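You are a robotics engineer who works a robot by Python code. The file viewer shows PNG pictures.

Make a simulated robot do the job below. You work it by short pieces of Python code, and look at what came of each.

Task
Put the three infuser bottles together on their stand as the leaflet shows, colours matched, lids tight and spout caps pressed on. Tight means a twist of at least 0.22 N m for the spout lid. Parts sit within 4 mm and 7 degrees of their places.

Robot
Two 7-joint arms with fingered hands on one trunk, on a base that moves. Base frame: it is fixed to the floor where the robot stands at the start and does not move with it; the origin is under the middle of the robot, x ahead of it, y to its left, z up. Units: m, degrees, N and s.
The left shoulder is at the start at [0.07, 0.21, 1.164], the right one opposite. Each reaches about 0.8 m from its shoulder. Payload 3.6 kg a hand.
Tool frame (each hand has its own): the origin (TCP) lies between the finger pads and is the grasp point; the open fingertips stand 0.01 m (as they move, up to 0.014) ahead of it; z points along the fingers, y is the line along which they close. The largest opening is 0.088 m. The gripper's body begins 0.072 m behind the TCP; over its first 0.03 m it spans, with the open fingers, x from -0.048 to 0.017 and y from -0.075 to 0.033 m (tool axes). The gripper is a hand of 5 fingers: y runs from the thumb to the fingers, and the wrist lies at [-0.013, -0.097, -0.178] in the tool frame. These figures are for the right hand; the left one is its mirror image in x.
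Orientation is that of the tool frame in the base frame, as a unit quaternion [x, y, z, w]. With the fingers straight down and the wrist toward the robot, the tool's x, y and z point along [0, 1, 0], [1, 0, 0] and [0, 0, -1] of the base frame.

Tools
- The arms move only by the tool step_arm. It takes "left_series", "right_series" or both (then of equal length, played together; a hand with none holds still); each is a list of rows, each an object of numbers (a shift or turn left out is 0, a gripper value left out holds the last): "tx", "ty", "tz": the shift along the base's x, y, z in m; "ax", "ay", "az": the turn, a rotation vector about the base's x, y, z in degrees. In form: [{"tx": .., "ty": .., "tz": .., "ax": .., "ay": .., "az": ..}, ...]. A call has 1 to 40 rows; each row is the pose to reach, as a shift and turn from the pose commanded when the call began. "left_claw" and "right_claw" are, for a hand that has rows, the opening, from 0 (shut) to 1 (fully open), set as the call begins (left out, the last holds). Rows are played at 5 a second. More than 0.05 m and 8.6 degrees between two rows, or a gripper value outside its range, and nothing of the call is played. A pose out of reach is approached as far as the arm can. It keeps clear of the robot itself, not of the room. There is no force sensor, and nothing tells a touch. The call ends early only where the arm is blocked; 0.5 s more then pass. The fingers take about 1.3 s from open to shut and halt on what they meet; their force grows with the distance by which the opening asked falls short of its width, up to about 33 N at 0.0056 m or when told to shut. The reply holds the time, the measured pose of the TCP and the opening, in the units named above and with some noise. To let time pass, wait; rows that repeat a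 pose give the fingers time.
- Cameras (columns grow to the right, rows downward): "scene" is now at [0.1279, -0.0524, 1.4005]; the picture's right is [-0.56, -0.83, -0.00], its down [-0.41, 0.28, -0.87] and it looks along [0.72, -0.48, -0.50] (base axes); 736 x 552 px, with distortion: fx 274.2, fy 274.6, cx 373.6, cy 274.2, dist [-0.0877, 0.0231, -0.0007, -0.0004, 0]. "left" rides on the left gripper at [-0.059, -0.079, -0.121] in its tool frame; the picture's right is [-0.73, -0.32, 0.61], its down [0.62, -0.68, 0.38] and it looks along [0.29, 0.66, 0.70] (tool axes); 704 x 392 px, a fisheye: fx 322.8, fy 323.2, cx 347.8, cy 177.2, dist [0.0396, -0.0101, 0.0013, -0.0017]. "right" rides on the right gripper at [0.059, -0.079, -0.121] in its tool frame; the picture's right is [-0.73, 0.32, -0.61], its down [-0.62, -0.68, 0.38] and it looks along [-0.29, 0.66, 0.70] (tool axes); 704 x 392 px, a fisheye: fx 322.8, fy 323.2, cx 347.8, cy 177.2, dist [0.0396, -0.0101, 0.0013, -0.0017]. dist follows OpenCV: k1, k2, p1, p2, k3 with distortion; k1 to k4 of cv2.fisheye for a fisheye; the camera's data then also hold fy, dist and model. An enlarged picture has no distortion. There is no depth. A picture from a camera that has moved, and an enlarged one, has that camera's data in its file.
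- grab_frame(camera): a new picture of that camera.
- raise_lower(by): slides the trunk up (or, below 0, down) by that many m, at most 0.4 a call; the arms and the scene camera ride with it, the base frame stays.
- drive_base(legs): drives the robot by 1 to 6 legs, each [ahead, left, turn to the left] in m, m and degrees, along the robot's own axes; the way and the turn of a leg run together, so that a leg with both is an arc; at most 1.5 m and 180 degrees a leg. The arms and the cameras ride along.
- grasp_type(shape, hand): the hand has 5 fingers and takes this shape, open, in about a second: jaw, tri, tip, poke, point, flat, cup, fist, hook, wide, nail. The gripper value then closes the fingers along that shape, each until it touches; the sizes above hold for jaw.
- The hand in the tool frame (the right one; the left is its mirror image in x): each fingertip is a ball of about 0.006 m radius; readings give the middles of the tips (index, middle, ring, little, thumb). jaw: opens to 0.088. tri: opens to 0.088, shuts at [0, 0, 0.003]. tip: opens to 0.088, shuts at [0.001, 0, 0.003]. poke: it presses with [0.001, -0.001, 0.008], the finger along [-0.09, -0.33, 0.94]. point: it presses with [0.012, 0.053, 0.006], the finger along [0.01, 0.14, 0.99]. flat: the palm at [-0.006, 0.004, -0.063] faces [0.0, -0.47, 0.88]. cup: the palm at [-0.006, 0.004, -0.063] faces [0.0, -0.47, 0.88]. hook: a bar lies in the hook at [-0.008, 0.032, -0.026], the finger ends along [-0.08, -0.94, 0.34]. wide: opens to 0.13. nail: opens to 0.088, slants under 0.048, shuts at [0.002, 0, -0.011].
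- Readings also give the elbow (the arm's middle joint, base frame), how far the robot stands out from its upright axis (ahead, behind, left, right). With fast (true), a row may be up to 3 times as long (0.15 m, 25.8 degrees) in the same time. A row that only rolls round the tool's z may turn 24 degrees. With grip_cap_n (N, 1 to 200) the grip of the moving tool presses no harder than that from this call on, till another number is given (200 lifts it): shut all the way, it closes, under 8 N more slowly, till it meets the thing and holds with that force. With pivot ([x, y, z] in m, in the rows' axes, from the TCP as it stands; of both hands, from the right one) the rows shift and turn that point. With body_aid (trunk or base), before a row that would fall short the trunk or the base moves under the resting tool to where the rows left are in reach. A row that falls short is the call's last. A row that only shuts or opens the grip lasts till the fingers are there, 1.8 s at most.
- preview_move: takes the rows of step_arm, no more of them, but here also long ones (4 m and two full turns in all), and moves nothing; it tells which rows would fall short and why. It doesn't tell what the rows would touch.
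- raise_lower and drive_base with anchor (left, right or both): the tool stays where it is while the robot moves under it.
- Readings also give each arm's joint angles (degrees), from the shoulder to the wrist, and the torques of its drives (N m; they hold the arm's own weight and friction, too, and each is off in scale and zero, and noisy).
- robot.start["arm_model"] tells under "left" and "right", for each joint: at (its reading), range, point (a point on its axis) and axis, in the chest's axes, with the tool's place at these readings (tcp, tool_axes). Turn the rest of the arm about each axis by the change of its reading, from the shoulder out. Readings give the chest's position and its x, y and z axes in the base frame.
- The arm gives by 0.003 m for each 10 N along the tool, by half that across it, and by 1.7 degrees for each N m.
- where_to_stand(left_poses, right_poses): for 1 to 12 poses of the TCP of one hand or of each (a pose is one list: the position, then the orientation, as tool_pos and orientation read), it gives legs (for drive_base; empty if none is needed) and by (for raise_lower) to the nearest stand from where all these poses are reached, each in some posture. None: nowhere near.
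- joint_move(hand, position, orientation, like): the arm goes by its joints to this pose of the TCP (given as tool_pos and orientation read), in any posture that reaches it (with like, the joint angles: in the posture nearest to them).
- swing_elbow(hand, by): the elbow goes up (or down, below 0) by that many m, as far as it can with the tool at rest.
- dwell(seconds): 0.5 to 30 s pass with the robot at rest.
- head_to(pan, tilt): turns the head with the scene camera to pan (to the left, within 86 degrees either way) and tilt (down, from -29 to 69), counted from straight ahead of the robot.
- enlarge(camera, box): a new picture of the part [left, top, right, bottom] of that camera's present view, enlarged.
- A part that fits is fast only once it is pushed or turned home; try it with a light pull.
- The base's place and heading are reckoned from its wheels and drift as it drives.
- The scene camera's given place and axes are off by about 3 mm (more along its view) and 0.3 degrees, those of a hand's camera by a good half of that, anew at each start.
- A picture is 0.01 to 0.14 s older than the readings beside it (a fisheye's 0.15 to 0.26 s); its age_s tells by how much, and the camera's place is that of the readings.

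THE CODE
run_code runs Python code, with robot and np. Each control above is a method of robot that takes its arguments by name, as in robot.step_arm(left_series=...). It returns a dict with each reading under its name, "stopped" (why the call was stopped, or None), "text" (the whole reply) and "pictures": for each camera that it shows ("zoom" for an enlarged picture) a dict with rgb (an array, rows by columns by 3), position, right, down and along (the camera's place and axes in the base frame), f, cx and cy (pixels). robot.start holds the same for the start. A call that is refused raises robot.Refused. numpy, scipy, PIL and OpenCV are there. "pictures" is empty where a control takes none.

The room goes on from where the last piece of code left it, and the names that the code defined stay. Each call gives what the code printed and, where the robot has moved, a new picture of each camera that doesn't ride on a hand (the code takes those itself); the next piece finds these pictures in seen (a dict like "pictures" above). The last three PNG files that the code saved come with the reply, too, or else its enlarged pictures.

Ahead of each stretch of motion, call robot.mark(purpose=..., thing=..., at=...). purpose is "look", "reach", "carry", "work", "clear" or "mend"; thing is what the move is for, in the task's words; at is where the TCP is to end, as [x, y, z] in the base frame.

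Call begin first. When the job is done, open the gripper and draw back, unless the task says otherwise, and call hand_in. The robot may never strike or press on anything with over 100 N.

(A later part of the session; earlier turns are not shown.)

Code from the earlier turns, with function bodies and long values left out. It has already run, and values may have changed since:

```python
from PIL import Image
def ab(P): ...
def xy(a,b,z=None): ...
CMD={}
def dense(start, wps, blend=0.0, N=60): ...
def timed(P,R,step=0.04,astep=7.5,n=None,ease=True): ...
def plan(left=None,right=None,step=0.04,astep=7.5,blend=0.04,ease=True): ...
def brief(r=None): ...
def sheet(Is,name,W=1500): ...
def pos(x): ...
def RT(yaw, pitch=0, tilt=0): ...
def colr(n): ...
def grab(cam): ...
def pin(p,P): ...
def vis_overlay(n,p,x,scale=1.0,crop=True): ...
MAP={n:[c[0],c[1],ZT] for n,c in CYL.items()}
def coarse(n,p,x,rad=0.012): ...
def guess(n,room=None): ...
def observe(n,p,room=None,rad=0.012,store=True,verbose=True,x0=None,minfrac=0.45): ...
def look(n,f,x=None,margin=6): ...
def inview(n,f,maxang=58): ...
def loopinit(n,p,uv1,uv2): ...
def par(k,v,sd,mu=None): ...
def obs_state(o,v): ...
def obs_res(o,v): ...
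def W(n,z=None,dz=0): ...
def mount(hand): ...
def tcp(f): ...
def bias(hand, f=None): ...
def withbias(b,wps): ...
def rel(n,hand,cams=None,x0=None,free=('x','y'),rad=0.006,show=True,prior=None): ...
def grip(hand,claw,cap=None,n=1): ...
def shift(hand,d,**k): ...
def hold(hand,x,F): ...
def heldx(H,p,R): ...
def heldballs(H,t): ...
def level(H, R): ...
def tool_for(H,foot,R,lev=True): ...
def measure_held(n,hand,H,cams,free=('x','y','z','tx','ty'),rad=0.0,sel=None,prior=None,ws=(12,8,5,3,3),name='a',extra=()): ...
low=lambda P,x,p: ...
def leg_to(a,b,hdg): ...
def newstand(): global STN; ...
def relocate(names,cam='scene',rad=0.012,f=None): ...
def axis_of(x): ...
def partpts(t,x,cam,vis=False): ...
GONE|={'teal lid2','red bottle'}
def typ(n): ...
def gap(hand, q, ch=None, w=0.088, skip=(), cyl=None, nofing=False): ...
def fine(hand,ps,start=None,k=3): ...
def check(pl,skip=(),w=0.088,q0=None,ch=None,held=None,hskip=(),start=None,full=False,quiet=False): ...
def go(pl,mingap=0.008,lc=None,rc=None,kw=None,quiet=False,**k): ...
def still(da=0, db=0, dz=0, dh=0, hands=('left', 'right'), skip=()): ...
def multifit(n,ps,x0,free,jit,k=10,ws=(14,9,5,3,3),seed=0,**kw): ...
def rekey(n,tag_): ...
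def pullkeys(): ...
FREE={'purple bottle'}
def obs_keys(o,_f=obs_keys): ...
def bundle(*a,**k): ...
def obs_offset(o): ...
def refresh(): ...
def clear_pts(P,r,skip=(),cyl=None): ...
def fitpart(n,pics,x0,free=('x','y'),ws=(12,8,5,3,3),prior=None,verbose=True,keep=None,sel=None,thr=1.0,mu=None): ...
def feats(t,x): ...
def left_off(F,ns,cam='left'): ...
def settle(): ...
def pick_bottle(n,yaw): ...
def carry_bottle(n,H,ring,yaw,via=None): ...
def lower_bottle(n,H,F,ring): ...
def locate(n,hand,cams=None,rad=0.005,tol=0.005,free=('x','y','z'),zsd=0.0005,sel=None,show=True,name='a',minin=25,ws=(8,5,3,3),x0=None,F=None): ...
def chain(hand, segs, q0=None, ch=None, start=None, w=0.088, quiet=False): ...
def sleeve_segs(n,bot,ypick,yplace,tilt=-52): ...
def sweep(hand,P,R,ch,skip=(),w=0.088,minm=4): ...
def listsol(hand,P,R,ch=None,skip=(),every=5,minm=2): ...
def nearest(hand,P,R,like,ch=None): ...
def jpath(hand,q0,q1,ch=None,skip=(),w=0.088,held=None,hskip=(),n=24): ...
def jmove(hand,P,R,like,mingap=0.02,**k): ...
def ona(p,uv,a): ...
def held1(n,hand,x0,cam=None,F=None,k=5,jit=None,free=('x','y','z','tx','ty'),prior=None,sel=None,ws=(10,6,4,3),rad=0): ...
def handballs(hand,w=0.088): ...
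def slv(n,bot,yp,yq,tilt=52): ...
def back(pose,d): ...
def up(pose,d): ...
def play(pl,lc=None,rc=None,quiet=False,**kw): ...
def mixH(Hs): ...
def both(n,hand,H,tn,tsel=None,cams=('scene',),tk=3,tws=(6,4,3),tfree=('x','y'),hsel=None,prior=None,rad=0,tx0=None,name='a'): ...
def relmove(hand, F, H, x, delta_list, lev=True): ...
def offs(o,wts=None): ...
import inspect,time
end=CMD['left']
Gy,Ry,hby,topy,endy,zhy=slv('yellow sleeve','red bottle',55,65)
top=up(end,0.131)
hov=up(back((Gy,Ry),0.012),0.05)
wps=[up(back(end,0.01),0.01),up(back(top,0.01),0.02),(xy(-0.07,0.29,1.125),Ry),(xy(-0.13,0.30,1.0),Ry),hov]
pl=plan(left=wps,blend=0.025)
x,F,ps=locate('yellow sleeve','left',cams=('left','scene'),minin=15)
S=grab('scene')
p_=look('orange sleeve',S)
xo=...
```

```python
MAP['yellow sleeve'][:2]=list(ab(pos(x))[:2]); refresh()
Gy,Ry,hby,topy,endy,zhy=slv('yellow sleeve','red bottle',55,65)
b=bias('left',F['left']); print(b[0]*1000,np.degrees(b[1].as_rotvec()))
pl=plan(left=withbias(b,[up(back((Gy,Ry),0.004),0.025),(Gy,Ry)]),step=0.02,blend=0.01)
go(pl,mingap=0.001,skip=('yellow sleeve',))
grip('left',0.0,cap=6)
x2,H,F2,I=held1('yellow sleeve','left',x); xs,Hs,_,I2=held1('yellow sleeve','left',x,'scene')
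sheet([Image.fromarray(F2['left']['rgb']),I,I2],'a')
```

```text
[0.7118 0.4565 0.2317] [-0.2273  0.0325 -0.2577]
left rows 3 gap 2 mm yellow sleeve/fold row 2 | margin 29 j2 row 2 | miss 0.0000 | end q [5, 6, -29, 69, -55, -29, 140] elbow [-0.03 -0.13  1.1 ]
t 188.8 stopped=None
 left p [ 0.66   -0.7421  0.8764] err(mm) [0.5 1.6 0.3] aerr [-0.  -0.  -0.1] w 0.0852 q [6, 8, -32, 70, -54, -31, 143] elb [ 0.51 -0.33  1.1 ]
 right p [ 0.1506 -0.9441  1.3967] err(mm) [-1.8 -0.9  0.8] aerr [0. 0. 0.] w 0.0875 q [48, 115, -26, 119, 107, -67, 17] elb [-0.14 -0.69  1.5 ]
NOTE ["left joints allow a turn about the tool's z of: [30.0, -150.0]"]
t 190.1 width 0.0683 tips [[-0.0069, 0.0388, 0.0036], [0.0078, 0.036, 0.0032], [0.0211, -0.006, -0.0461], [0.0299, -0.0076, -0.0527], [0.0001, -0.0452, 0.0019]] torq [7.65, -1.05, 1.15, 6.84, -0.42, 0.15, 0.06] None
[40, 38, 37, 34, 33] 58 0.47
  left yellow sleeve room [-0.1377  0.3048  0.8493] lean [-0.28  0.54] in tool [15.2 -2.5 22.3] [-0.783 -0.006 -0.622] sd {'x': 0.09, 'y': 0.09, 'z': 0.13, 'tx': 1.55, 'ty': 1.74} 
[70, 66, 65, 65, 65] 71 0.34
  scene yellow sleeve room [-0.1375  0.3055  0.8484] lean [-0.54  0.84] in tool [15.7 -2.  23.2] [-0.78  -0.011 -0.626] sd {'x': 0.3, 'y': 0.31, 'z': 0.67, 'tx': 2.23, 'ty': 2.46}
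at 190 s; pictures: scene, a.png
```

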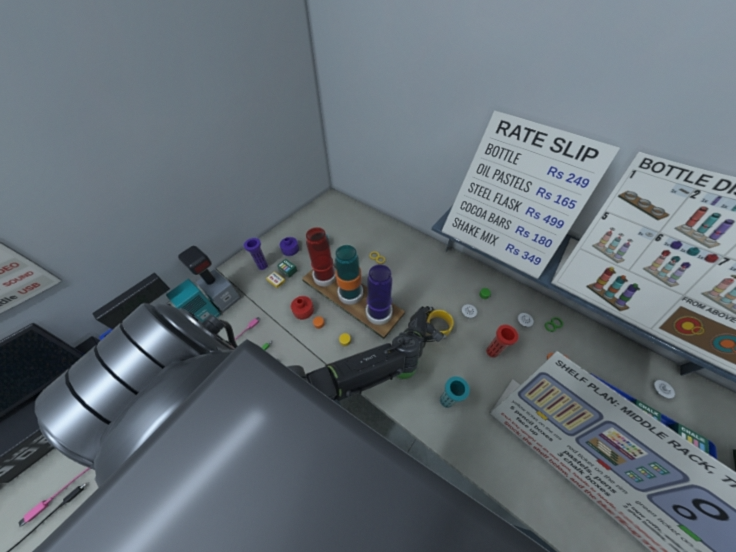

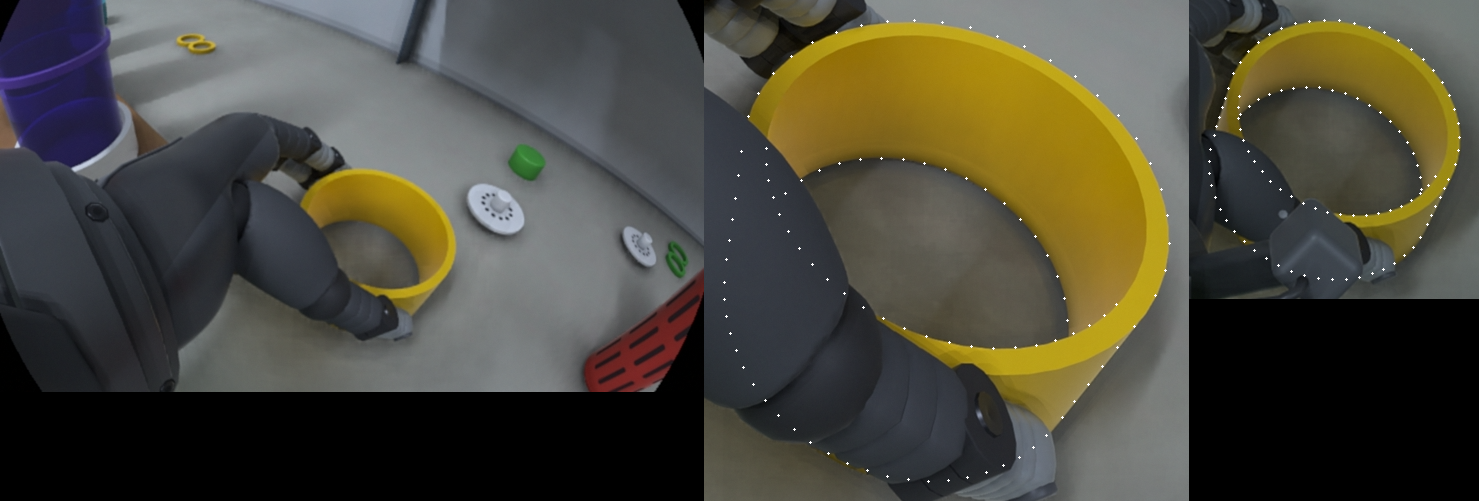

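```python
H=mixH([H,Hs]); GONE.add('yellow sleeve'); FREE.add('yellow sleeve'); refresh()
topy=tool_for(H,W('red bottle',dz=0.207),RT(65,0,52)); cur=CMD['left']
wps=[up(cur,0.13),(xy(-0.08,0.29,1.125),Ry),up(topy,0.015),topy]
pl=plan(left=wps,blend=0.03)
robot.mark(purpose='carry',thing='yellow sleeve',at=[float(v) for v in tool_for(H,W('red bottle',dz=0.0755),RT(65,0,52))[0]])
go(pl,mingap=0.006,held={'left':heldballs(H,'sleeve')},hskip=('table',),w=0.075)
settle()
o,F=both('yellow sleeve','left',H,'red bottle')
```

```text
left rows 17 gap 22 mm table/finger row 0 | margin 13 j6 row 6 | miss 0.0001 | end q [-27, 63, 13, 103, 23, -27, 111] elbow [ 0.22 -0.24  1.27] | held gap 12 red bottle neck row 16
t 194.5 stopped=None
 left p [ 0.9464 -0.452   1.101 ] err(mm) [4.1 2.3 0.3] aerr [-0. -0.  0.] w 0.0683 q [-28, 64, 13, 102, 23, -26, 112] elb [ 0.65 -0.1   1.27]
 right p [ 0.1526 -0.9423  1.3968] err(mm) [0.2 0.9 0.9] aerr [0. 0. 0.] w 0.0875 q [48, 115, -26, 119, 107, -67, 17] elb [-0.14 -0.69  1.5 ]
NOTE ["left joints allow a turn about the tool's z of: [120.0, -140.0]"]
[38, 38, 37, 36, 15] 57 0.39
  left yellow sleeve room [0.2631 0.2281 1.0746] lean [-0.17  1.95] in tool [14.3 -1.9 23.7] [-0.76  -0.005 -0.649] sd {'x': 0.11, 'y': 0.1, 'z': 0.15, 'tx': 1.33, 'ty': 1.85} 
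[39, 31, 30] 68 0.78
    red bottle [0.2595 0.2261 0.8675] sd {'x': 0.04, 'y': 0.04} part minus target (a,b,z mm) [  3.6   2.  207.1]
[68, 68, 67, 67, 67] 79 0.31
  scene yellow sleeve room [0.264  0.2278 1.0736] lean [-0.52  1.79] in tool [15.4 -1.2 23.8] [-0.762 -0.011 -0.648] sd {'x': 0.53, 'y': 0.08, 'z': 0.45, 'tx': 2.31, 'ty': 2.84} 
[46, 46, 46] 54 0.32
    red bottle [0.2604 0.2258 0.8675] sd {'x': 0.11, 'y': 0.07} part minus target (a,b,z mm) [  3.7   2.  206.1]
at 195 s; pictures: scene, a.png
```

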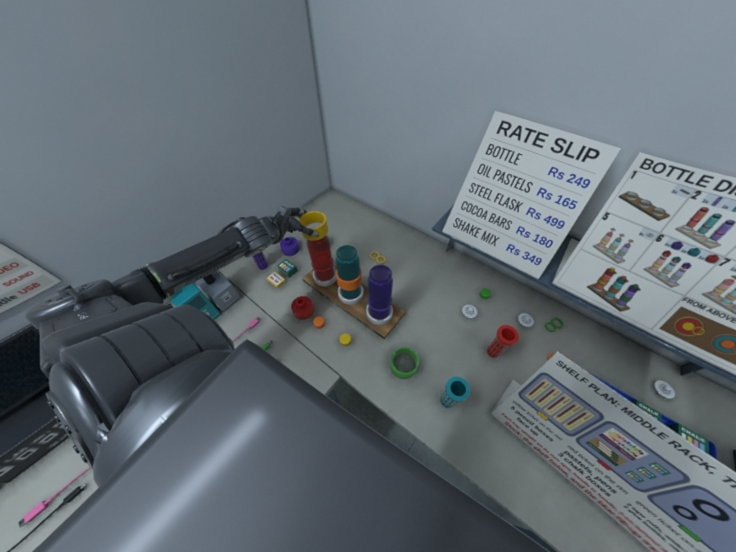

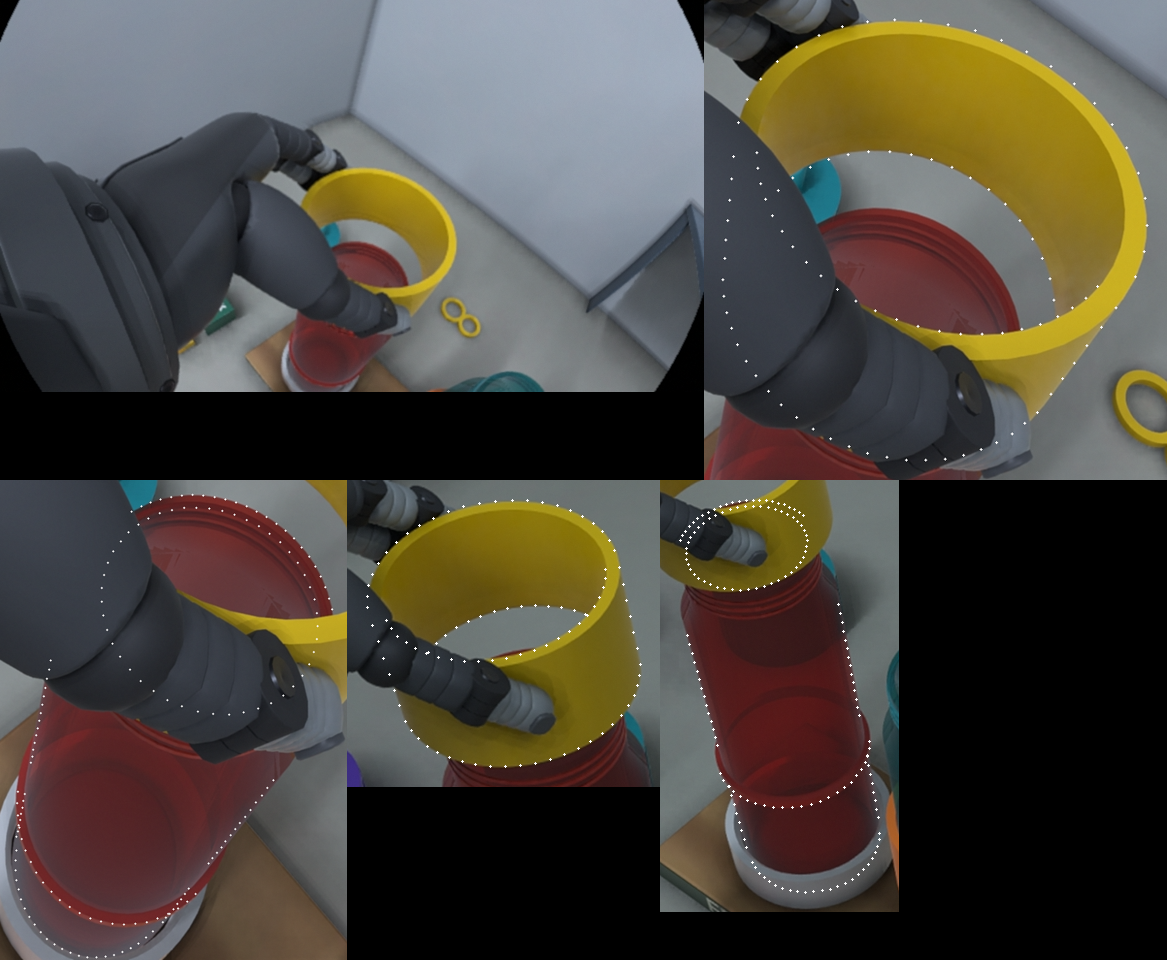

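```python
H=mixH([v[1] for v in o.values()]); d=offs(o); print(d*1000)
wps,b=relmove('left',F,H,None,[[d[0],d[1],-0.004],[d[0],d[1],d[2]+0.183]])
pl=plan(left=wps,step=0.012,blend=0.003)
go(pl,mingap=0.003,w=0.075)
settle()
o,F=both('yellow sleeve','left',H,'red bottle')
```

```text
[  -4.1205   -0.386  -206.6162]
left rows 3 gap 9 mm red bottle neck/finger row 2 | margin 39 j1 row 0 | miss 0.0000 | end q [-25, 62, 9, 101, 20, -28, 111] elbow [ 0.21 -0.24  1.26]
t 196.1 stopped=None
 left p [ 0.9395 -0.454   1.0774] err(mm) [1.1 1.5 0. ] aerr [-0.2  0.1 -0. ] w 0.0683 q [-25, 62, 9, 101, 20, -26, 112] elb [ 0.65 -0.1   1.26]
 right p [ 0.1525 -0.9423  1.3968] err(mm) [0.1 0.9 0.9] aerr [0. 0. 0.] w 0.0875 q [48, 115, -26, 119, 107, -67, 17] elb [-0.14 -0.7   1.5 ]
NOTE ["left joints allow a turn about the tool's z of: [120.0, -140.0]"]
[43, 43, 43, 43, 43] 43 0.13
  left yellow sleeve room [0.2582 0.2255 1.0525] lean [0.84 0.36] in tool [14.4 -2.4 23.3] [-0.76   0.003 -0.65 ] sd {'x': 0.13, 'y': 0.12, 'z': 0.13, 'tx': 1.63, 'ty': 2.24} 
[36, 36, 34] 75 1.06
    red bottle [0.2594 0.2261 0.8675] sd {'x': 0.05, 'y': 0.05} part minus target (a,b,z mm) [ -1.3  -0.6 185. ]
[66, 66, 66, 65, 65] 67 0.16
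  scene yellow sleeve room [0.2572 0.2241 1.0516] lean [1.01 1.06] in tool [15.6 -3.8 23.2] [-0.752  0.008 -0.659] sd {'x': 0.55, 'y': 0.09, 'z': 0.47, 'tx': 2.24, 'ty': 2.73} 
[75, 75, 75] 89 0.35
    red bottle [0.2604 0.2259 0.8675] sd {'x': 0.08, 'y': 0.07} part minus target (a,b,z mm) [ -3.2  -1.7 184.1]
at 197 s; pictures: scene, a.png
```

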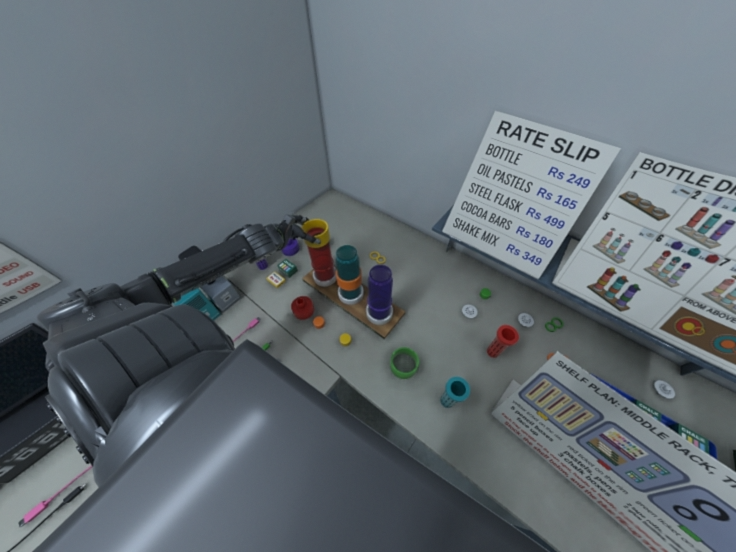

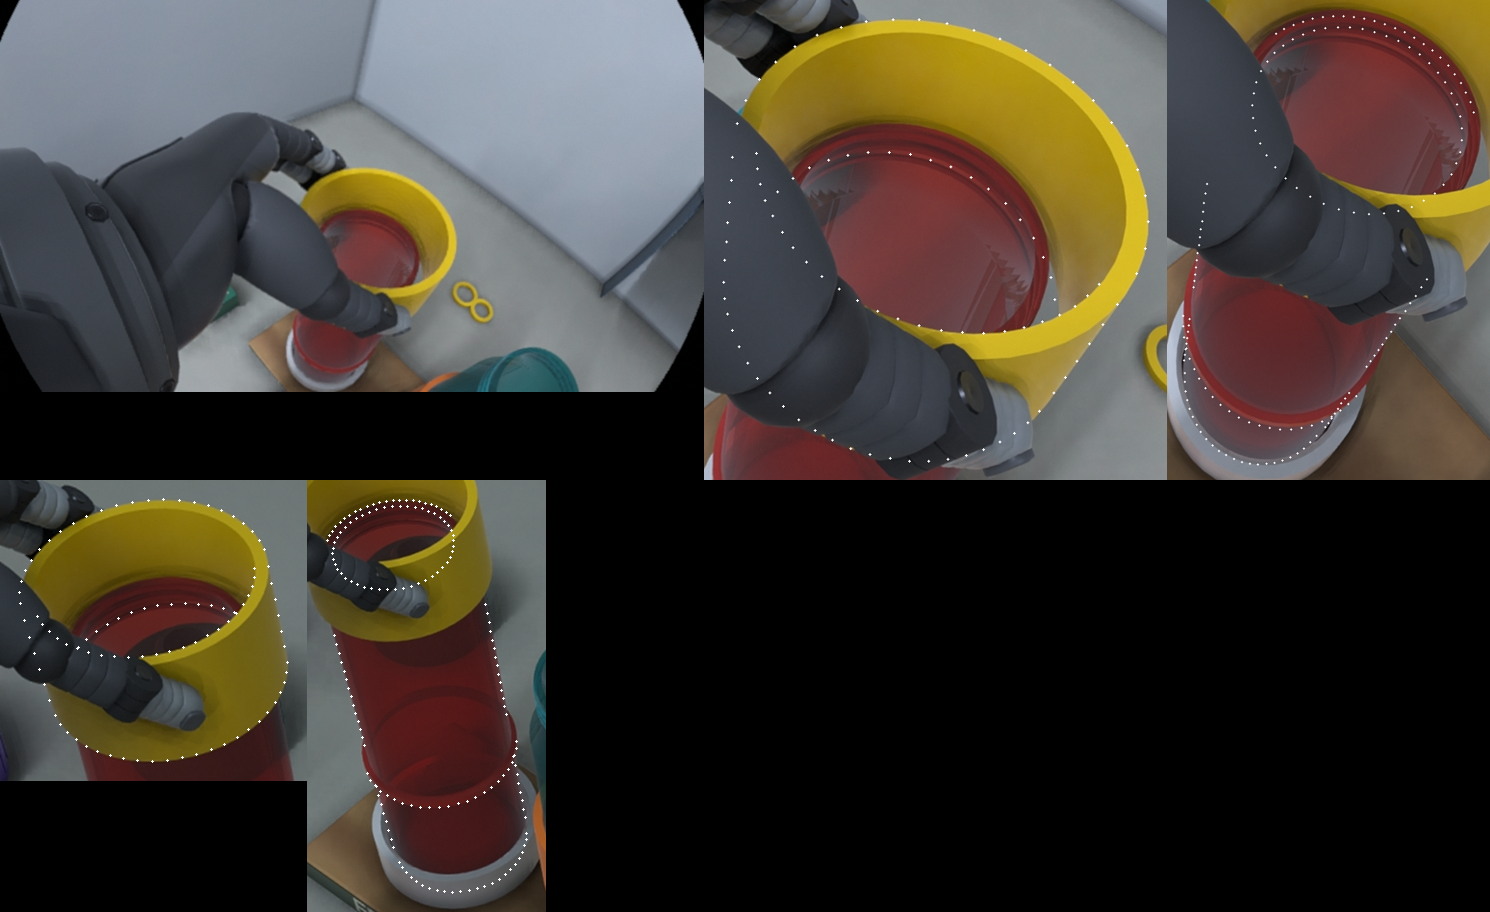

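```python
H=mixH([o['left'][1],o['left'][1],o['scene'][1]]); d=offs(o,[0.65,0.35]); print(d*1000)
wps,b=relmove('left',F,H,None,[[d[0],d[1],-0.003],[d[0],d[1],-0.02],[d[0],d[1],d[2]+0.0755]])
pl=plan(left=wps[:2],step=0.008,blend=0.002)['left']+timed(*dense(wps[1],[wps[2]],0),0.02)
pl={'left':pl}
go(pl,mingap=0.002,w=0.075,skip=('red bottle','red bottle rib','red bottle neck'))
settle()
o,F=both('yellow sleeve','left',H,'red bottle')
```

```text
[   2.1662    0.2752 -184.7218]
left rows 9 gap 6 mm red bottle/fold row 8 | margin 42 j1 row 0 | miss 0.0001 | end q [-12, 48, -4, 82, 9, -15, 107] elbow [ 0.17 -0.21  1.19]
t 198.7 stopped=None
 left p [ 0.9382 -0.4558  0.9694] err(mm) [-1.9 -0.3  1.1] aerr [-0.1 -0.   0. ] w 0.0666 q [-13, 48, -2, 82, 11, -15, 105] elb [ 0.62 -0.15  1.19]
 right p [ 0.1523 -0.9425  1.3967] err(mm) [-0.1  0.7  0.8] aerr [0. 0. 0.] w 0.0875 q [48, 115, -26, 119, 107, -67, 17] elb [-0.14 -0.69  1.5 ]
NOTE ["left joints allow a turn about the tool's z of: [80.0, -130.0]"]
[24, 24, 24, 22, 8] 24 0.13
  left yellow sleeve room [0.258  0.2242 0.9416] lean [-0.06 -0.18] in tool [13.9 -2.1 23.2] [-0.758  0.005 -0.653] sd {'x': 0.21, 'y': 0.23, 'z': 0.21, 'tx': 3.51, 'ty': 4.06} 
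[44, 44, 43] 64 0.37
    red bottle [0.2588 0.2242 0.8675] sd {'x': 0.07, 'y': 0.07} part minus target (a,b,z mm) [-0.9  0.1 74.1]
[50, 50, 50, 50, 49] 50 0.11
  scene yellow sleeve room [0.2582 0.2251 0.9408] lean [0.42 0.08] in tool [14.1 -1.5 24.2] [-0.756  0.014 -0.655] sd {'x': 0.64, 'y': 0.1, 'z': 0.81, 'tx': 3.59, 'ty': 3.25} 
[74, 74, 74] 91 0.36
    red bottle [0.2593 0.2252 0.8675] sd {'x': 0.07, 'y': 0.08} part minus target (a,b,z mm) [-1.1 -0.  73.3]
at 199 s; pictures: scene, a.png
```

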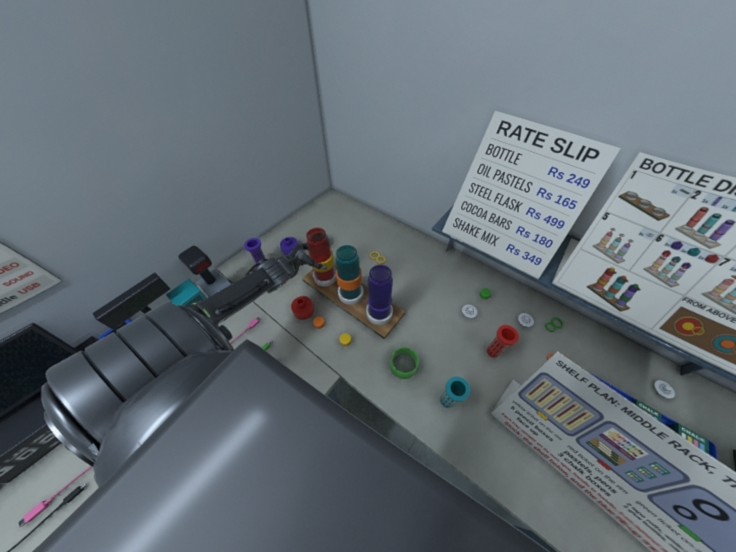

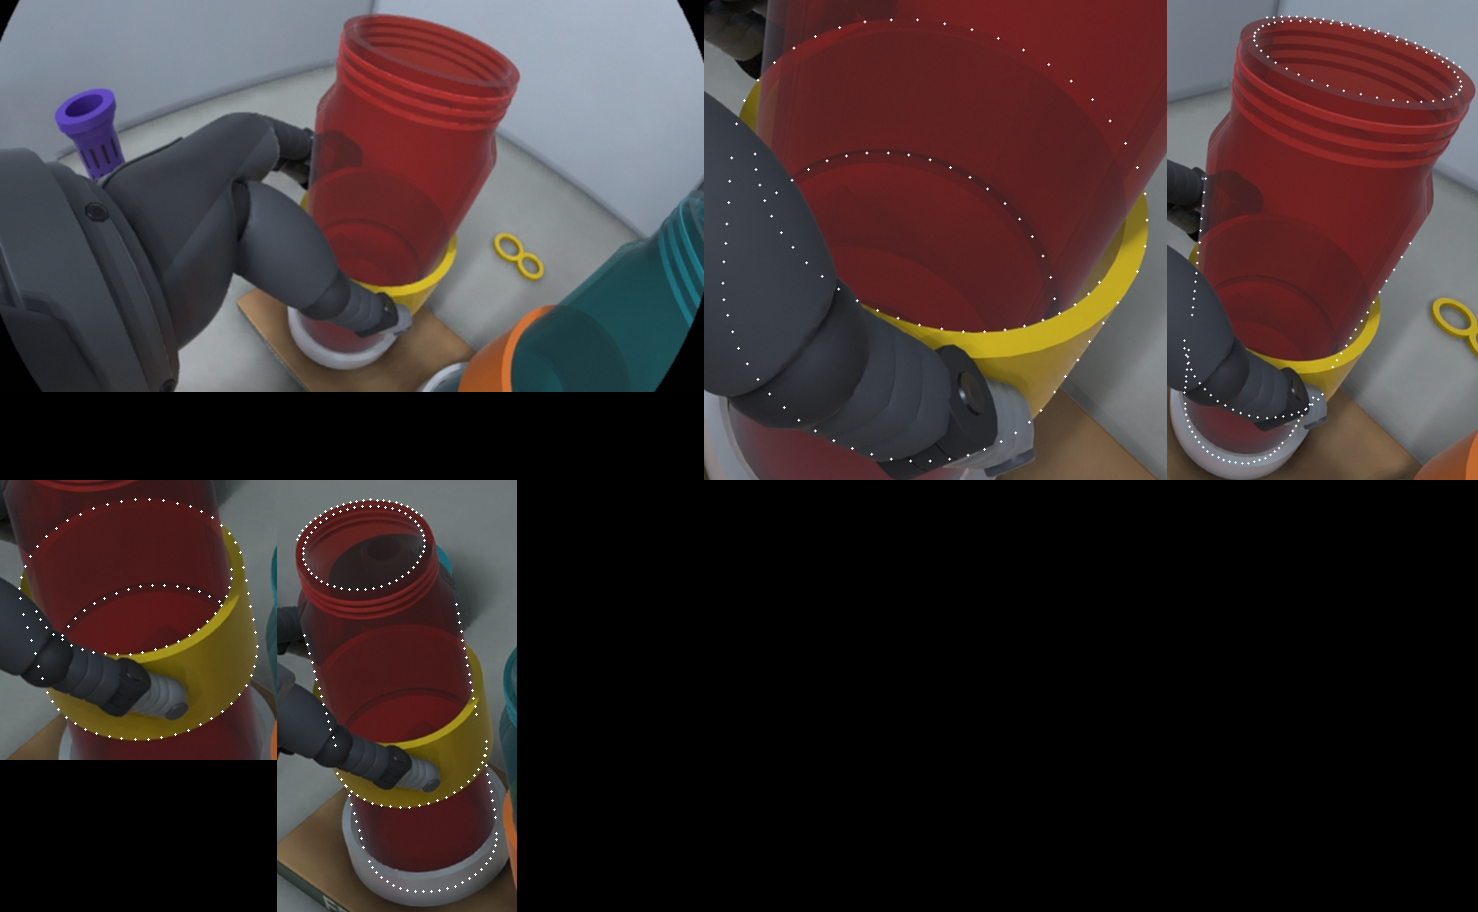

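```python
MAP['red bottle'][:2]=[0.2591,0.2247]
MAP['yellow sleeve']=[0.2586,0.2247,MAP['red bottle'][2]+0.0743]; GONE.discard('yellow sleeve'); refresh()
end=CMD['left']
Gg,Rg,hbg,topg,endg,zhg=slv('green sleeve','purple bottle',60,60)
hov=up(back((Gg,Rg),0.012),0.05)
print(ab(end[0]),ab(back(end,0.07)[0]),ab(hov[0]))
sk=('red bottle','red bottle rib','red bottle neck','yellow sleeve')
for name,wps in dict(
  top=[up(back(end,0.01),0.01),up(back(end,0.01),0.151),(xy(-0.08,0.2,1.115),Rg),(xy(-0.12,0.14,1.0),Rg),hov],
  front=[up(back(end,0.06),0.03),(xy(0.2,0.115,1.01),end[1]),(xy(-0.06,0.11,0.99),Rg),hov],
  front2=[up(back(end,0.05),0.05),(xy(0.2,0.12,1.04),end[1]),(xy(-0.06,0.11,1.02),Rg),hov]).items():
    pl=plan(left=wps,blend=0.025); print(name); check(pl,skip=('yellow sleeve',))
```

```text
[0.2631 0.219  0.9683] [0.2923 0.1554 0.9683] [-0.1104  0.1241  0.9259]
top
left rows 19 gap 6 mm yellow sleeve/fold row 0 | margin 7 j4 row 11 | miss 0.0001 | end q [-24, 21, -34, 108, -60, -46, 145] elbow [ 0.03 -0.28  1.12]
front
left rows 14 gap 11 mm yellow sleeve/fold row 0 | margin 10 j2 row 13 | miss 0.0001 | end q [-36, -13, -4, 108, -44, -14, 98] elbow [-0.14 -0.32  1.14]
front2
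left rows 15 gap 9 mm yellow sleeve/fold row 0 | margin 12 j2 row 14 | miss 0.0001 | end q [-35, -11, -6, 108, -49, -16, 105] elbow [-0.13 -0.32  1.14]
at 199 s; pictures: none, as the robot has not moved
```

```python
wps=[up(back(end,0.06),0.03),(xy(0.2,0.115,1.01),end[1]),(xy(-0.06,0.11,0.99),Rg),hov]
GONE.add('green sleeve'); refresh()
for yp,yq in((60,60),(50,60),(50,50),(70,65)):
    Gg,Rg,hbg,topg,endg,zhg=slv('green sleeve','purple bottle',yp,yq); hov=up(back((Gg,Rg),0.012),0.05)
    wps=[up(back(end,0.06),0.03),(xy(0.2,0.115,1.01),end[1]),(xy(-0.06,0.11,0.99),Rg),hov]
    print(yp,yq)
    chain('left',[('reach',wps+[(Gg,Rg)],('yellow sleeve',),None),('carry',[up((Gg,Rg),0.13),(xy(-0.08,0.2,1.115),Rg),up(topg,0.015),topg],(),hbg),('down',[endg],('purple bottle','purple bottle rib','purple bottle neck'),None)])
GONE.discard('green sleeve'); refresh()
```

```text
60 60
  reach    left rows 16 gap 11 mm yellow sleeve/fold row 0 | margin 2 j2 row 15 | miss 0.0001 | end q [-29, -21, 5, 94, -50, -3, 99] elbow [-0.17 -0.28  1.13]
  carry    left rows 11 gap 22 mm table/finger row 0 | margin 4 j2 row 0 | miss 0.0001 | end q [-15, 12, 6, 130, 1, -56, 79] elbow [ 0.01 -0.23  1.1 ] | held gap 12 purple bottle neck row 10
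  down     left rows 5 gap 2 mm orange sleeve/finger row 4 | margin 16 j4 row 0 | miss 0.0001 | end q [-18, 8, 4, 106, -4, -30, 79] elbow [-0.02 -0.25  1.1 ]
50 60
  reach    left rows 16 gap 11 mm yellow sleeve/fold row 0 | margin 19 j2 row 15 | miss 0.0001 | end q [-29, -4, -5, 95, -34, -7, 94] elbow [-0.09 -0.3   1.12]
  carry    left rows 11 gap 22 mm table/finger row 0 | margin 7 j4 row 6 | miss 0.0001 | end q [-15, 19, 2, 130, 0, -56, 87] elbow [ 0.04 -0.24  1.11] | held gap 12 purple bottle neck row 10
  down     left rows 5 gap 2 mm orange sleeve/finger row 4 | margin 16 j4 row 0 | miss 0.0000 | end q [-18, 12, 1, 106, -9, -30, 89] elbow [ 0.01 -0.25  1.1 ]
50 50
  reach    left rows 16 gap 11 mm yellow sleeve/fold row 0 | margin 19 j2 row 15 | miss 0.0001 | end q [-29, -4, -5, 95, -34, -7, 94] elbow [-0.09 -0.3   1.12]
  carry    left rows 11 gap 22 mm table/finger row 0 | margin 7 j4 row 6 | miss 0.0001 | end q [-16, 29, 4, 127, 14, -50, 82] elbow [ 0.09 -0.24  1.13] | held gap 12 purple bottle neck row 10
  down     left rows 5 gap 1 mm orange sleeve/finger row 4 | margin 18 j4 row 0 | miss 0.0001 | end q [-17, 22, -2, 104, 8, -26, 79] elbow [ 0.06 -0.24  1.12]
70 65
  reach    left rows 16 gap 11 mm yellow sleeve/fold row 0 | margin 1 j2 row 14 | miss 0.0001 | end q [-29, -19, -2, 92, -97, -18, 151] elbow [-0.16 -0.29  1.13]
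  carry    left rows 11 gap 22 mm table/finger row 0 | margin 2 j2 row 0 | miss 0.0001 | end q [-14, 6, 6, 130, -6, -58, 79] elbow [-0.02 -0.23  1.1 ] | held gap 12 purple bottle neck row 10
  down     left rows 5 gap 4 mm orange sleeve/finger row 4 | margin 15 j4 row 0 | miss 0.0001 | end q [-17, 2, 6, 107, -11, -31, 82] elbow [-0.05 -0.24  1.1 ]
at 199 s; pictures: none, as the robot has not moved
```

```python
Gg,Rg,hbg,topg,endg,zhg=slv('green sleeve','purple bottle',50,72,tilt=51); hov=up(back((Gg,Rg),0.012),0.05)
wps=[up(back(end,0.06),0.03),(xy(0.2,0.115,1.01),end[1]),(xy(-0.06,0.11,0.99),Rg),hov]
GONE.add('green sleeve'); refresh()
chain('left',[('reach',wps+[(Gg,Rg)],('yellow sleeve',),None),('carry',[up((Gg,Rg),0.13),(xy(-0.08,0.2,1.115),Rg),up(topg,0.015),topg],(),hbg),('down',[endg],('purple bottle','purple bottle rib','purple bottle neck'),None)])
GONE.discard('green sleeve'); refresh()
robot.mark(purpose='clear',thing='yellow sleeve',at=[float(v) for v in wps[0][0]])
grip('left',1.0)
robot.mark(purpose='reach',thing='green sleeve',at=[float(v) for v in Gg])
go(plan(left=wps,blend=0.02),mingap=0.006,skip=('yellow sleeve',))
settle()
x,F,ps=locate('green sleeve','left',cams=('left','scene'),minin=15)
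S=grab('scene')
p_=look('yellow sleeve',S); xo=multifit('yellow sleeve',[p_],guess('yellow sleeve'),('x','y','z'),dict(x=0.001,y=0.001,z=0.001),k=3,ws=(6,4,3),prior={'z':0.003}); print(ab(pos(xo)),xo['_sd'])
vis_overlay('yellow sleeve',p_,xo).save('b.png')
```

```text
reach    left rows 16 gap 11 mm yellow sleeve/fold row 0 | margin 19 j4 row 10 | miss 0.0001 | end q [-29, -4, -6, 96, -35, -9, 95] elbow [-0.09 -0.3   1.12]
  carry    left rows 11 gap 22 mm table/finger row 0 | margin 7 j4 row 6 | miss 0.0001 | end q [-13, 8, 0, 131, -18, -63, 91] elbow [-0.01 -0.22  1.1 ] | held gap 12 purple bottle neck row 10
  down     left rows 5 gap 6 mm purple bottle/fold row 4 | margin 15 j4 row 0 | miss 0.0000 | end q [-17, 3, 1, 107, -28, -37, 102] elbow [-0.04 -0.24  1.1 ]
t 204.4 width 0.0825 tips [[-0.0077, 0.0502, 0.0025], [0.0066, 0.0498, 0.0023], [0.0215, -0.0065, -0.0463], [0.0297, -0.007, -0.0518], [-0.0015, -0.0498, 0.001]] torq [4.8, 10.27, 5.45, 4.38, -0.13, 0.52, -0.1] None
left rows 14 gap 11 mm yellow sleeve/fold row 0 | margin 19 j4 row 9 | miss 0.0001 | end q [-33, 2, -10, 109, -30, -18, 94] elbow [-0.06 -0.32  1.13]
t 208.5 stopped=None
 left p [ 0.5805 -0.587   0.9252] err(mm) [-0.4 -0.5 -0.7] aerr [ 0.  -0.1  0.1] w 0.0825 q [-33, 2, -10, 109, -31, -18, 95] elb [ 0.37 -0.19  1.13]
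 right p [ 0.1498 -0.9424  1.396 ] err(mm) [-2.6  0.8  0.1] aerr [0. 0. 0.] w 0.0875 q [48, 115, -26, 119, 107, -67, 17] elb [-0.14 -0.7   1.5 ]
NOTE ["left joints allow a turn about the tool's z of: [280.0, -40.0]"]
green sleeve at [-0.1198  0.1405  0.85  ] off map (mm) [0.1 0.1 0.1] in tool axes [46.4 -0.2 60.6] in 67/88 med 0.31 
[66, 66, 66] 66 0.32
[0.2579 0.225  0.9421] {'x': np.float64(0.5466347453267195), 'y': np.float64(0.04533905188681208), 'z': np.float64(0.6363158463985977)}
at 209 s; pictures: scene, a.png, b.png
```

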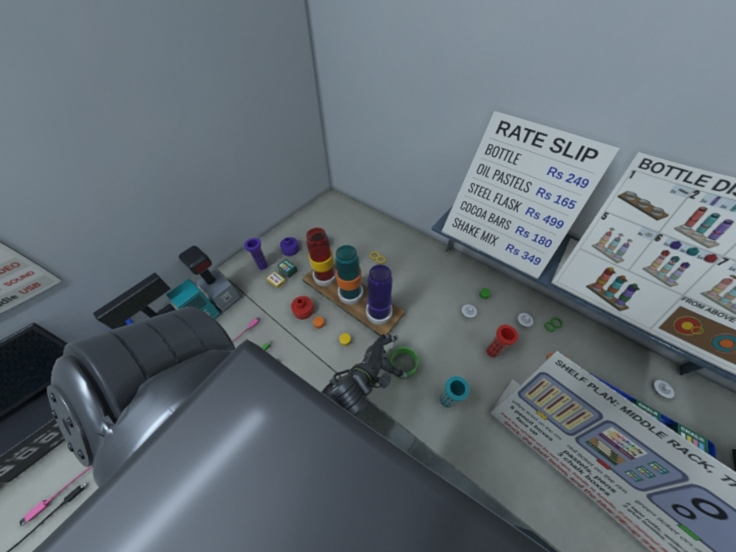

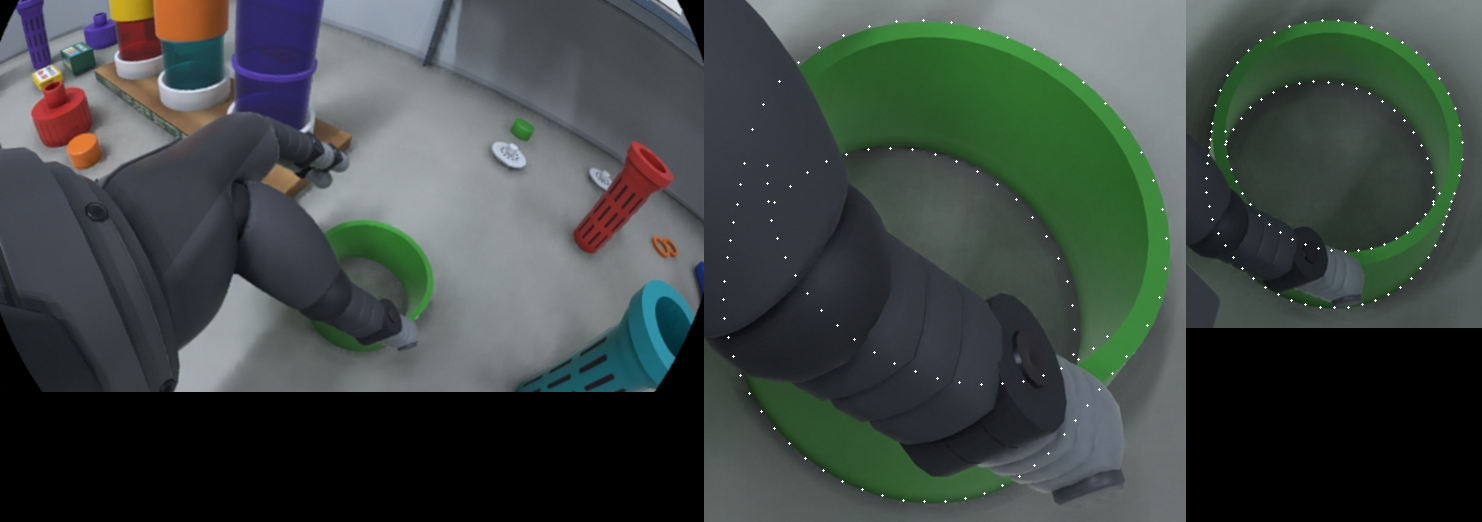

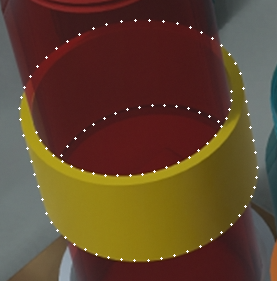

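```python
MAP['green sleeve'][:2]=list(ab(pos(x))[:2]); refresh()
Gg,Rg,hbg,topg,endg,zhg=slv('green sleeve','purple bottle',50,72,tilt=51)
b=bias('left',F['left']); print(b[0]*1000,np.degrees(b[1].as_rotvec()))
pl=plan(left=withbias(b,[up(back((Gg,Rg),0.004),0.025),(Gg,Rg)]),step=0.02,blend=0.01)
go(pl,mingap=0.001,skip=('green sleeve',))
grip('left',0.0,cap=6)
x2,H,F2,I=held1('green sleeve','left',x); xs,Hs,_,I2=held1('green sleeve','left',x,'scene')
sheet([Image.fromarray(F2['left']['rgb']),I,I2],'a')
```

```text
[0.0461 0.9377 1.7093] [0.0173 0.1627 0.0303]
left rows 3 gap 3 mm green sleeve/fold row 2 | margin 20 j2 row 2 | miss 0.0000 | end q [-29, -3, -6, 96, -35, -9, 95] elbow [-0.09 -0.3   1.12]
t 210.1 stopped=None
 left p [ 0.5812 -0.5987  0.8794] err(mm) [ 1.4 -1.4  1.8] aerr [-0.1  0.   0. ] w 0.0825 q [-29, -2, -7, 96, -36, -10, 97] elb [ 0.36 -0.22  1.12]
 right p [ 0.15   -0.9425  1.3961] err(mm) [-2.4  0.7  0.2] aerr [0. 0. 0.] w 0.0875 q [48, 115, -26, 119, 107, -67, 17] elb [-0.14 -0.69  1.5 ]
NOTE ["left joints allow a turn about the tool's z of: [280.0, -40.0]"]
t 211.4 width 0.068 tips [[-0.007, 0.0432, 0.003], [0.0068, 0.0424, 0.0033], [0.0216, -0.0057, -0.0491], [0.0302, -0.0073, -0.054], [-0.0006, -0.0374, 0.0028]] torq [-0.98, -0.53, -0.87, 7.19, -0.03, 0.56, -0.02] None
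[34, 34, 26, 25, 22] 46 0.34
  left green sleeve room [-0.1171  0.1424  0.8495] lean [-0.93  0.09] in tool [18.1  3.2 22.3] [-0.778 -0.021 -0.628] sd {'x': 0.11, 'y': 0.12, 'z': 0.14, 'tx': 1.68, 'ty': 2.63} 
[57, 22, 21, 19, 18] 59 0.07
  scene green sleeve room [-0.1167  0.1422  0.85  ] lean [ 0.15 -0.22] in tool [18.   3.4 21.7] [-0.78  -0.002 -0.626] sd {'x': 0.26, 'y': 0.24, 'z': 0.6, 'tx': 3.26, 'ty': 4.04}
at 211 s; pictures: scene, a.png
```

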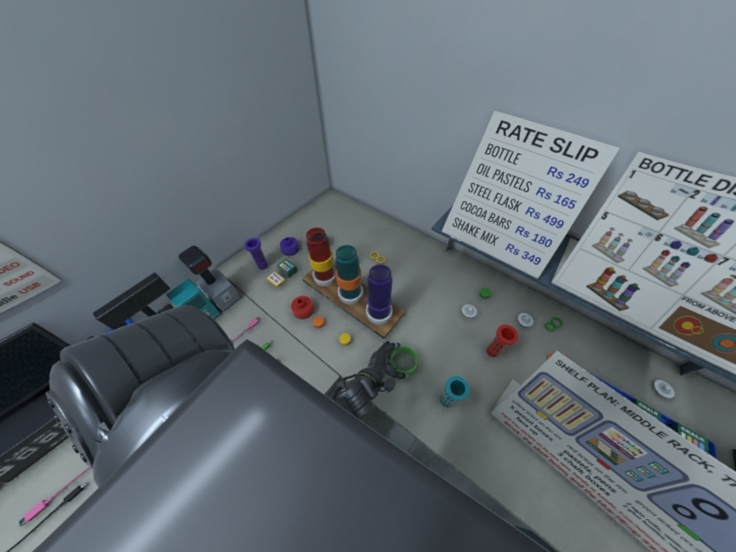

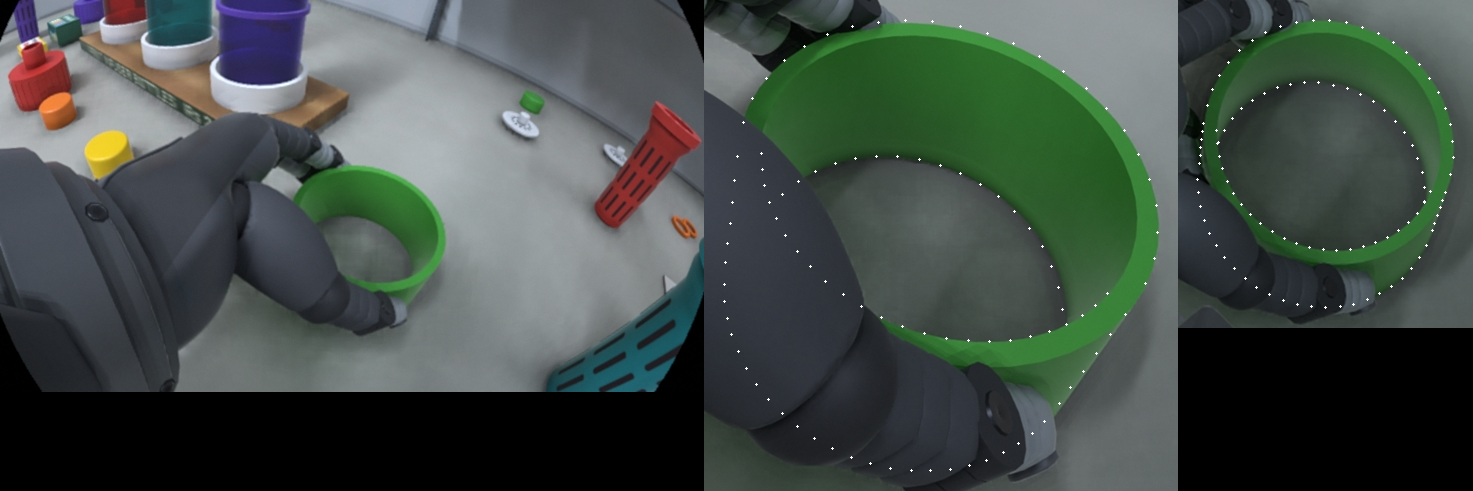

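```python
H=mixH([H,Hs]); GONE.add('green sleeve'); FREE.add('green sleeve'); refresh()
topg=tool_for(H,W('purple bottle',dz=0.207),RT(70,0,51)); cur=CMD['left']
wps=[up(cur,0.13),(xy(-0.07,0.2,1.118),RT(58,0,51)),up(topg,0.012),topg]
pl=plan(left=wps,blend=0.025)
robot.mark(purpose='carry',thing='green sleeve',at=[float(v) for v in tool_for(H,W('purple bottle',dz=0.0755),RT(70,0,51))[0]])
go(pl,mingap=0.006,held={'left':heldballs(H,'sleeve')},hskip=('table',),w=0.075)
settle()
o,F=both('green sleeve','left',H,'purple bottle')
```

```text
left rows 11 gap 23 mm table/finger row 0 | margin 8 j4 row 6 | miss 0.0001 | end q [-13, 9, 0, 131, -14, -63, 90] elbow [-0.01 -0.22  1.1 ] | held gap 12 purple bottle neck row 10
t 214.2 stopped=None
 left p [ 0.7457 -0.5871  1.106 ] err(mm) [-0.1 -0.6  2.9] aerr [ 0.1 -0.  -0. ] w 0.0656 q [-13, 14, -2, 132, -14, -64, 95] elb [ 0.49 -0.23  1.1 ]
 right p [ 0.1498 -0.9435  1.3958] err(mm) [-2.6 -0.3 -0.1] aerr [0. 0. 0.] w 0.0875 q [48, 115, -26, 119, 107, -67, 17] elb [-0.14 -0.69  1.5 ]
NOTE ["left joints allow a turn about the tool's z of: [330.0, -20.0]"]
[38, 34, 34, 34, 33] 43 0.36
  left green sleeve room [0.0277 0.2266 1.0745] lean [-0.6  -0.07] in tool [18.5  4.2 24. ] [-0.777 -0.022 -0.629] sd {'x': 0.21, 'y': 0.17, 'z': 0.25, 'tx': 1.83, 'ty': 2.77} 
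[50, 49, 48] 78 0.72
    purple bottle [0.0288 0.2249 0.8682] sd {'x': 0.05, 'y': 0.04} part minus target (a,b,z mm) [ -1.    1.6 206.3]
[51, 51, 51, 50, 49] 58 0.16
  scene green sleeve room [0.0278 0.2248 1.076 ] lean [0.5  0.17] in tool [18.4  3.6 21.7] [-0.777 -0.002 -0.629] sd {'x': 0.35, 'y': 0.2, 'z': 0.42, 'tx': 2.73, 'ty': 4.37} 
[42, 42, 42] 47 0.33
    purple bottle [0.0299 0.2251 0.8682] sd {'x': 0.09, 'y': 0.08} part minus target (a,b,z mm) [ -2.1  -0.4 207.8]
at 215 s; pictures: scene, a.png
```

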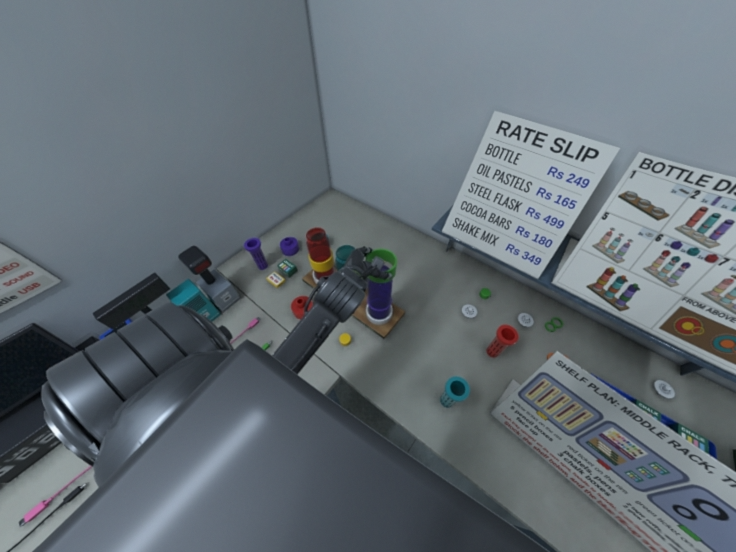

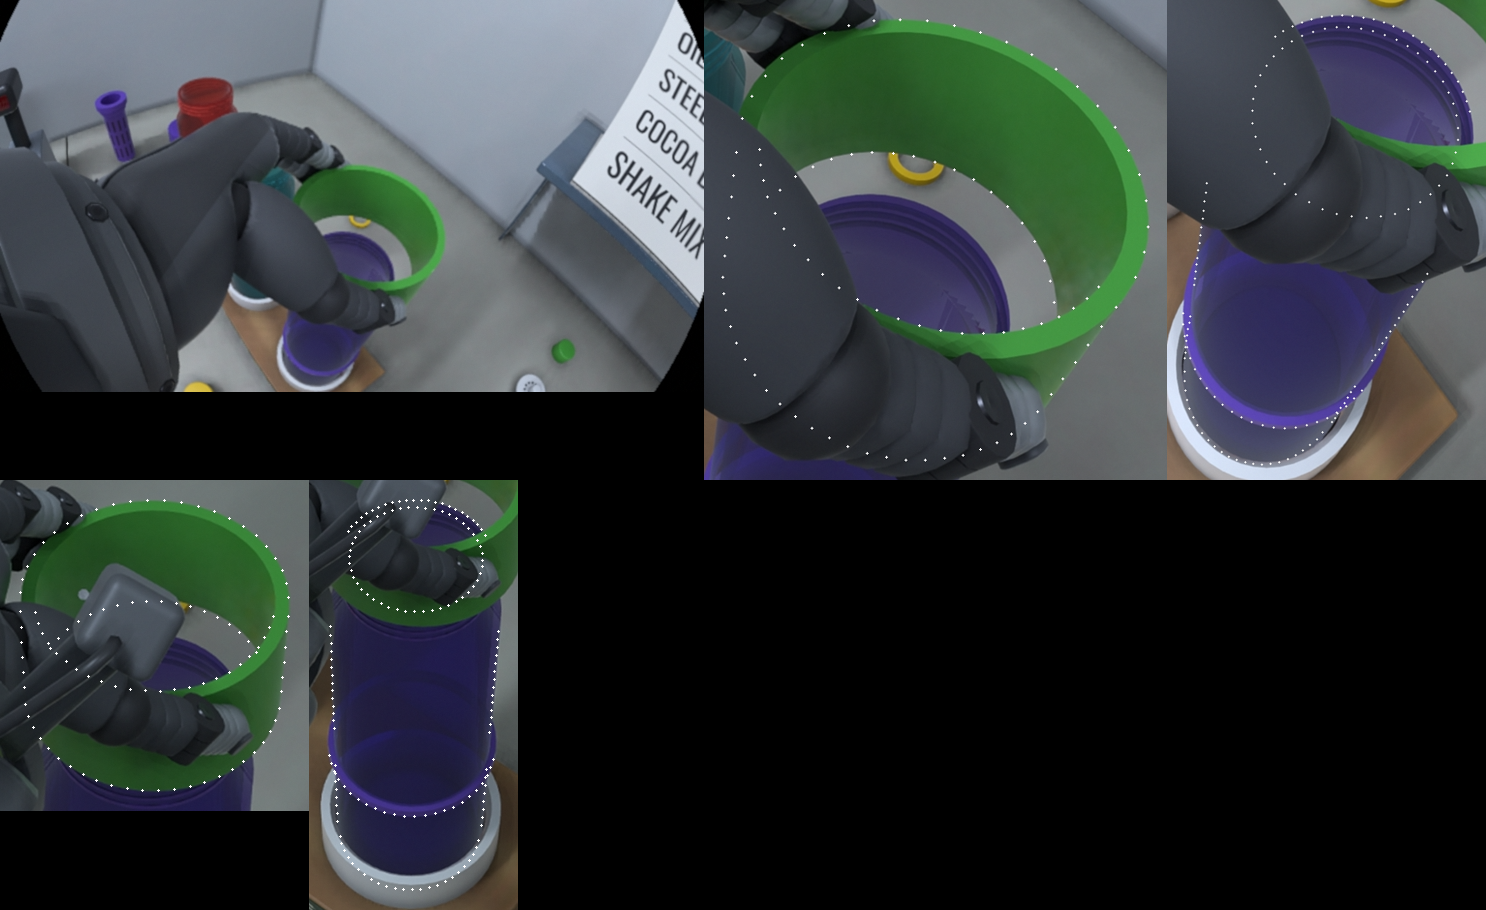

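```python
H=mixH([v[1] for v in o.values()]); d=offs(o); print(d*1000)
wps,b=relmove('left',F,H,None,[[d[0],d[1],-0.004],[d[0],d[1],d[2]+0.183]])
pl=plan(left=wps,step=0.012,blend=0.003)
go(pl,mingap=0.003,w=0.075)
settle()
o,F=both('green sleeve','left',H,'purple bottle')
```

```text
[   0.9608    1.4173 -207.0781]
left rows 3 gap 9 mm purple bottle neck/finger row 2 | margin 14 j4 row 0 | miss 0.0001 | end q [-15, 13, -2, 127, -16, -59, 97] elbow [ 0.01 -0.23  1.1 ]
t 215.6 stopped=None
 left p [ 0.7471 -0.5866  1.0801] err(mm) [ 0.3 -1.5  1.1] aerr [ 0.1 -0.1  0. ] w 0.0656 q [-15, 13, -2, 128, -16, -59, 96] elb [ 0.48 -0.22  1.11]
 right p [ 0.1498 -0.9434  1.3958] err(mm) [-2.6 -0.2 -0.1] aerr [0. 0. 0.] w 0.0875 q [48, 115, -26, 119, 107, -67, 17] elb [-0.13 -0.7   1.5 ]
NOTE ["left joints allow a turn about the tool's z of: [330.0, -30.0]"]
[35, 35, 35, 35, 35] 35 0.12
  left green sleeve room [0.0303 0.2238 1.0514] lean [ 0.22 -0.41] in tool [18.3  2.9 21.9] [-0.782 -0.008 -0.623] sd {'x': 0.19, 'y': 0.11, 'z': 0.15, 'tx': 2.34, 'ty': 2.61} 
[32, 32, 31] 64 1.01
    purple bottle [0.0304 0.2253 0.8682] sd {'x': 0.05, 'y': 0.06} part minus target (a,b,z mm) [ -0.1  -1.5 183.2]
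[51, 51, 51, 51, 51] 52 0.1
  scene green sleeve room [0.0301 0.2242 1.0518] lean [ 0.58 -0.2 ] in tool [17.7  2.8 22. ] [-0.781 -0.001 -0.625] sd {'x': 0.34, 'y': 0.2, 'z': 0.43, 'tx': 2.51, 'ty': 4.81} 
[38, 37, 37] 51 0.39
    purple bottle [0.0299 0.2252 0.8682] sd {'x': 0.09, 'y': 0.08} part minus target (a,b,z mm) [  0.2  -1.  183.6]
at 216 s; pictures: scene, a.png
```

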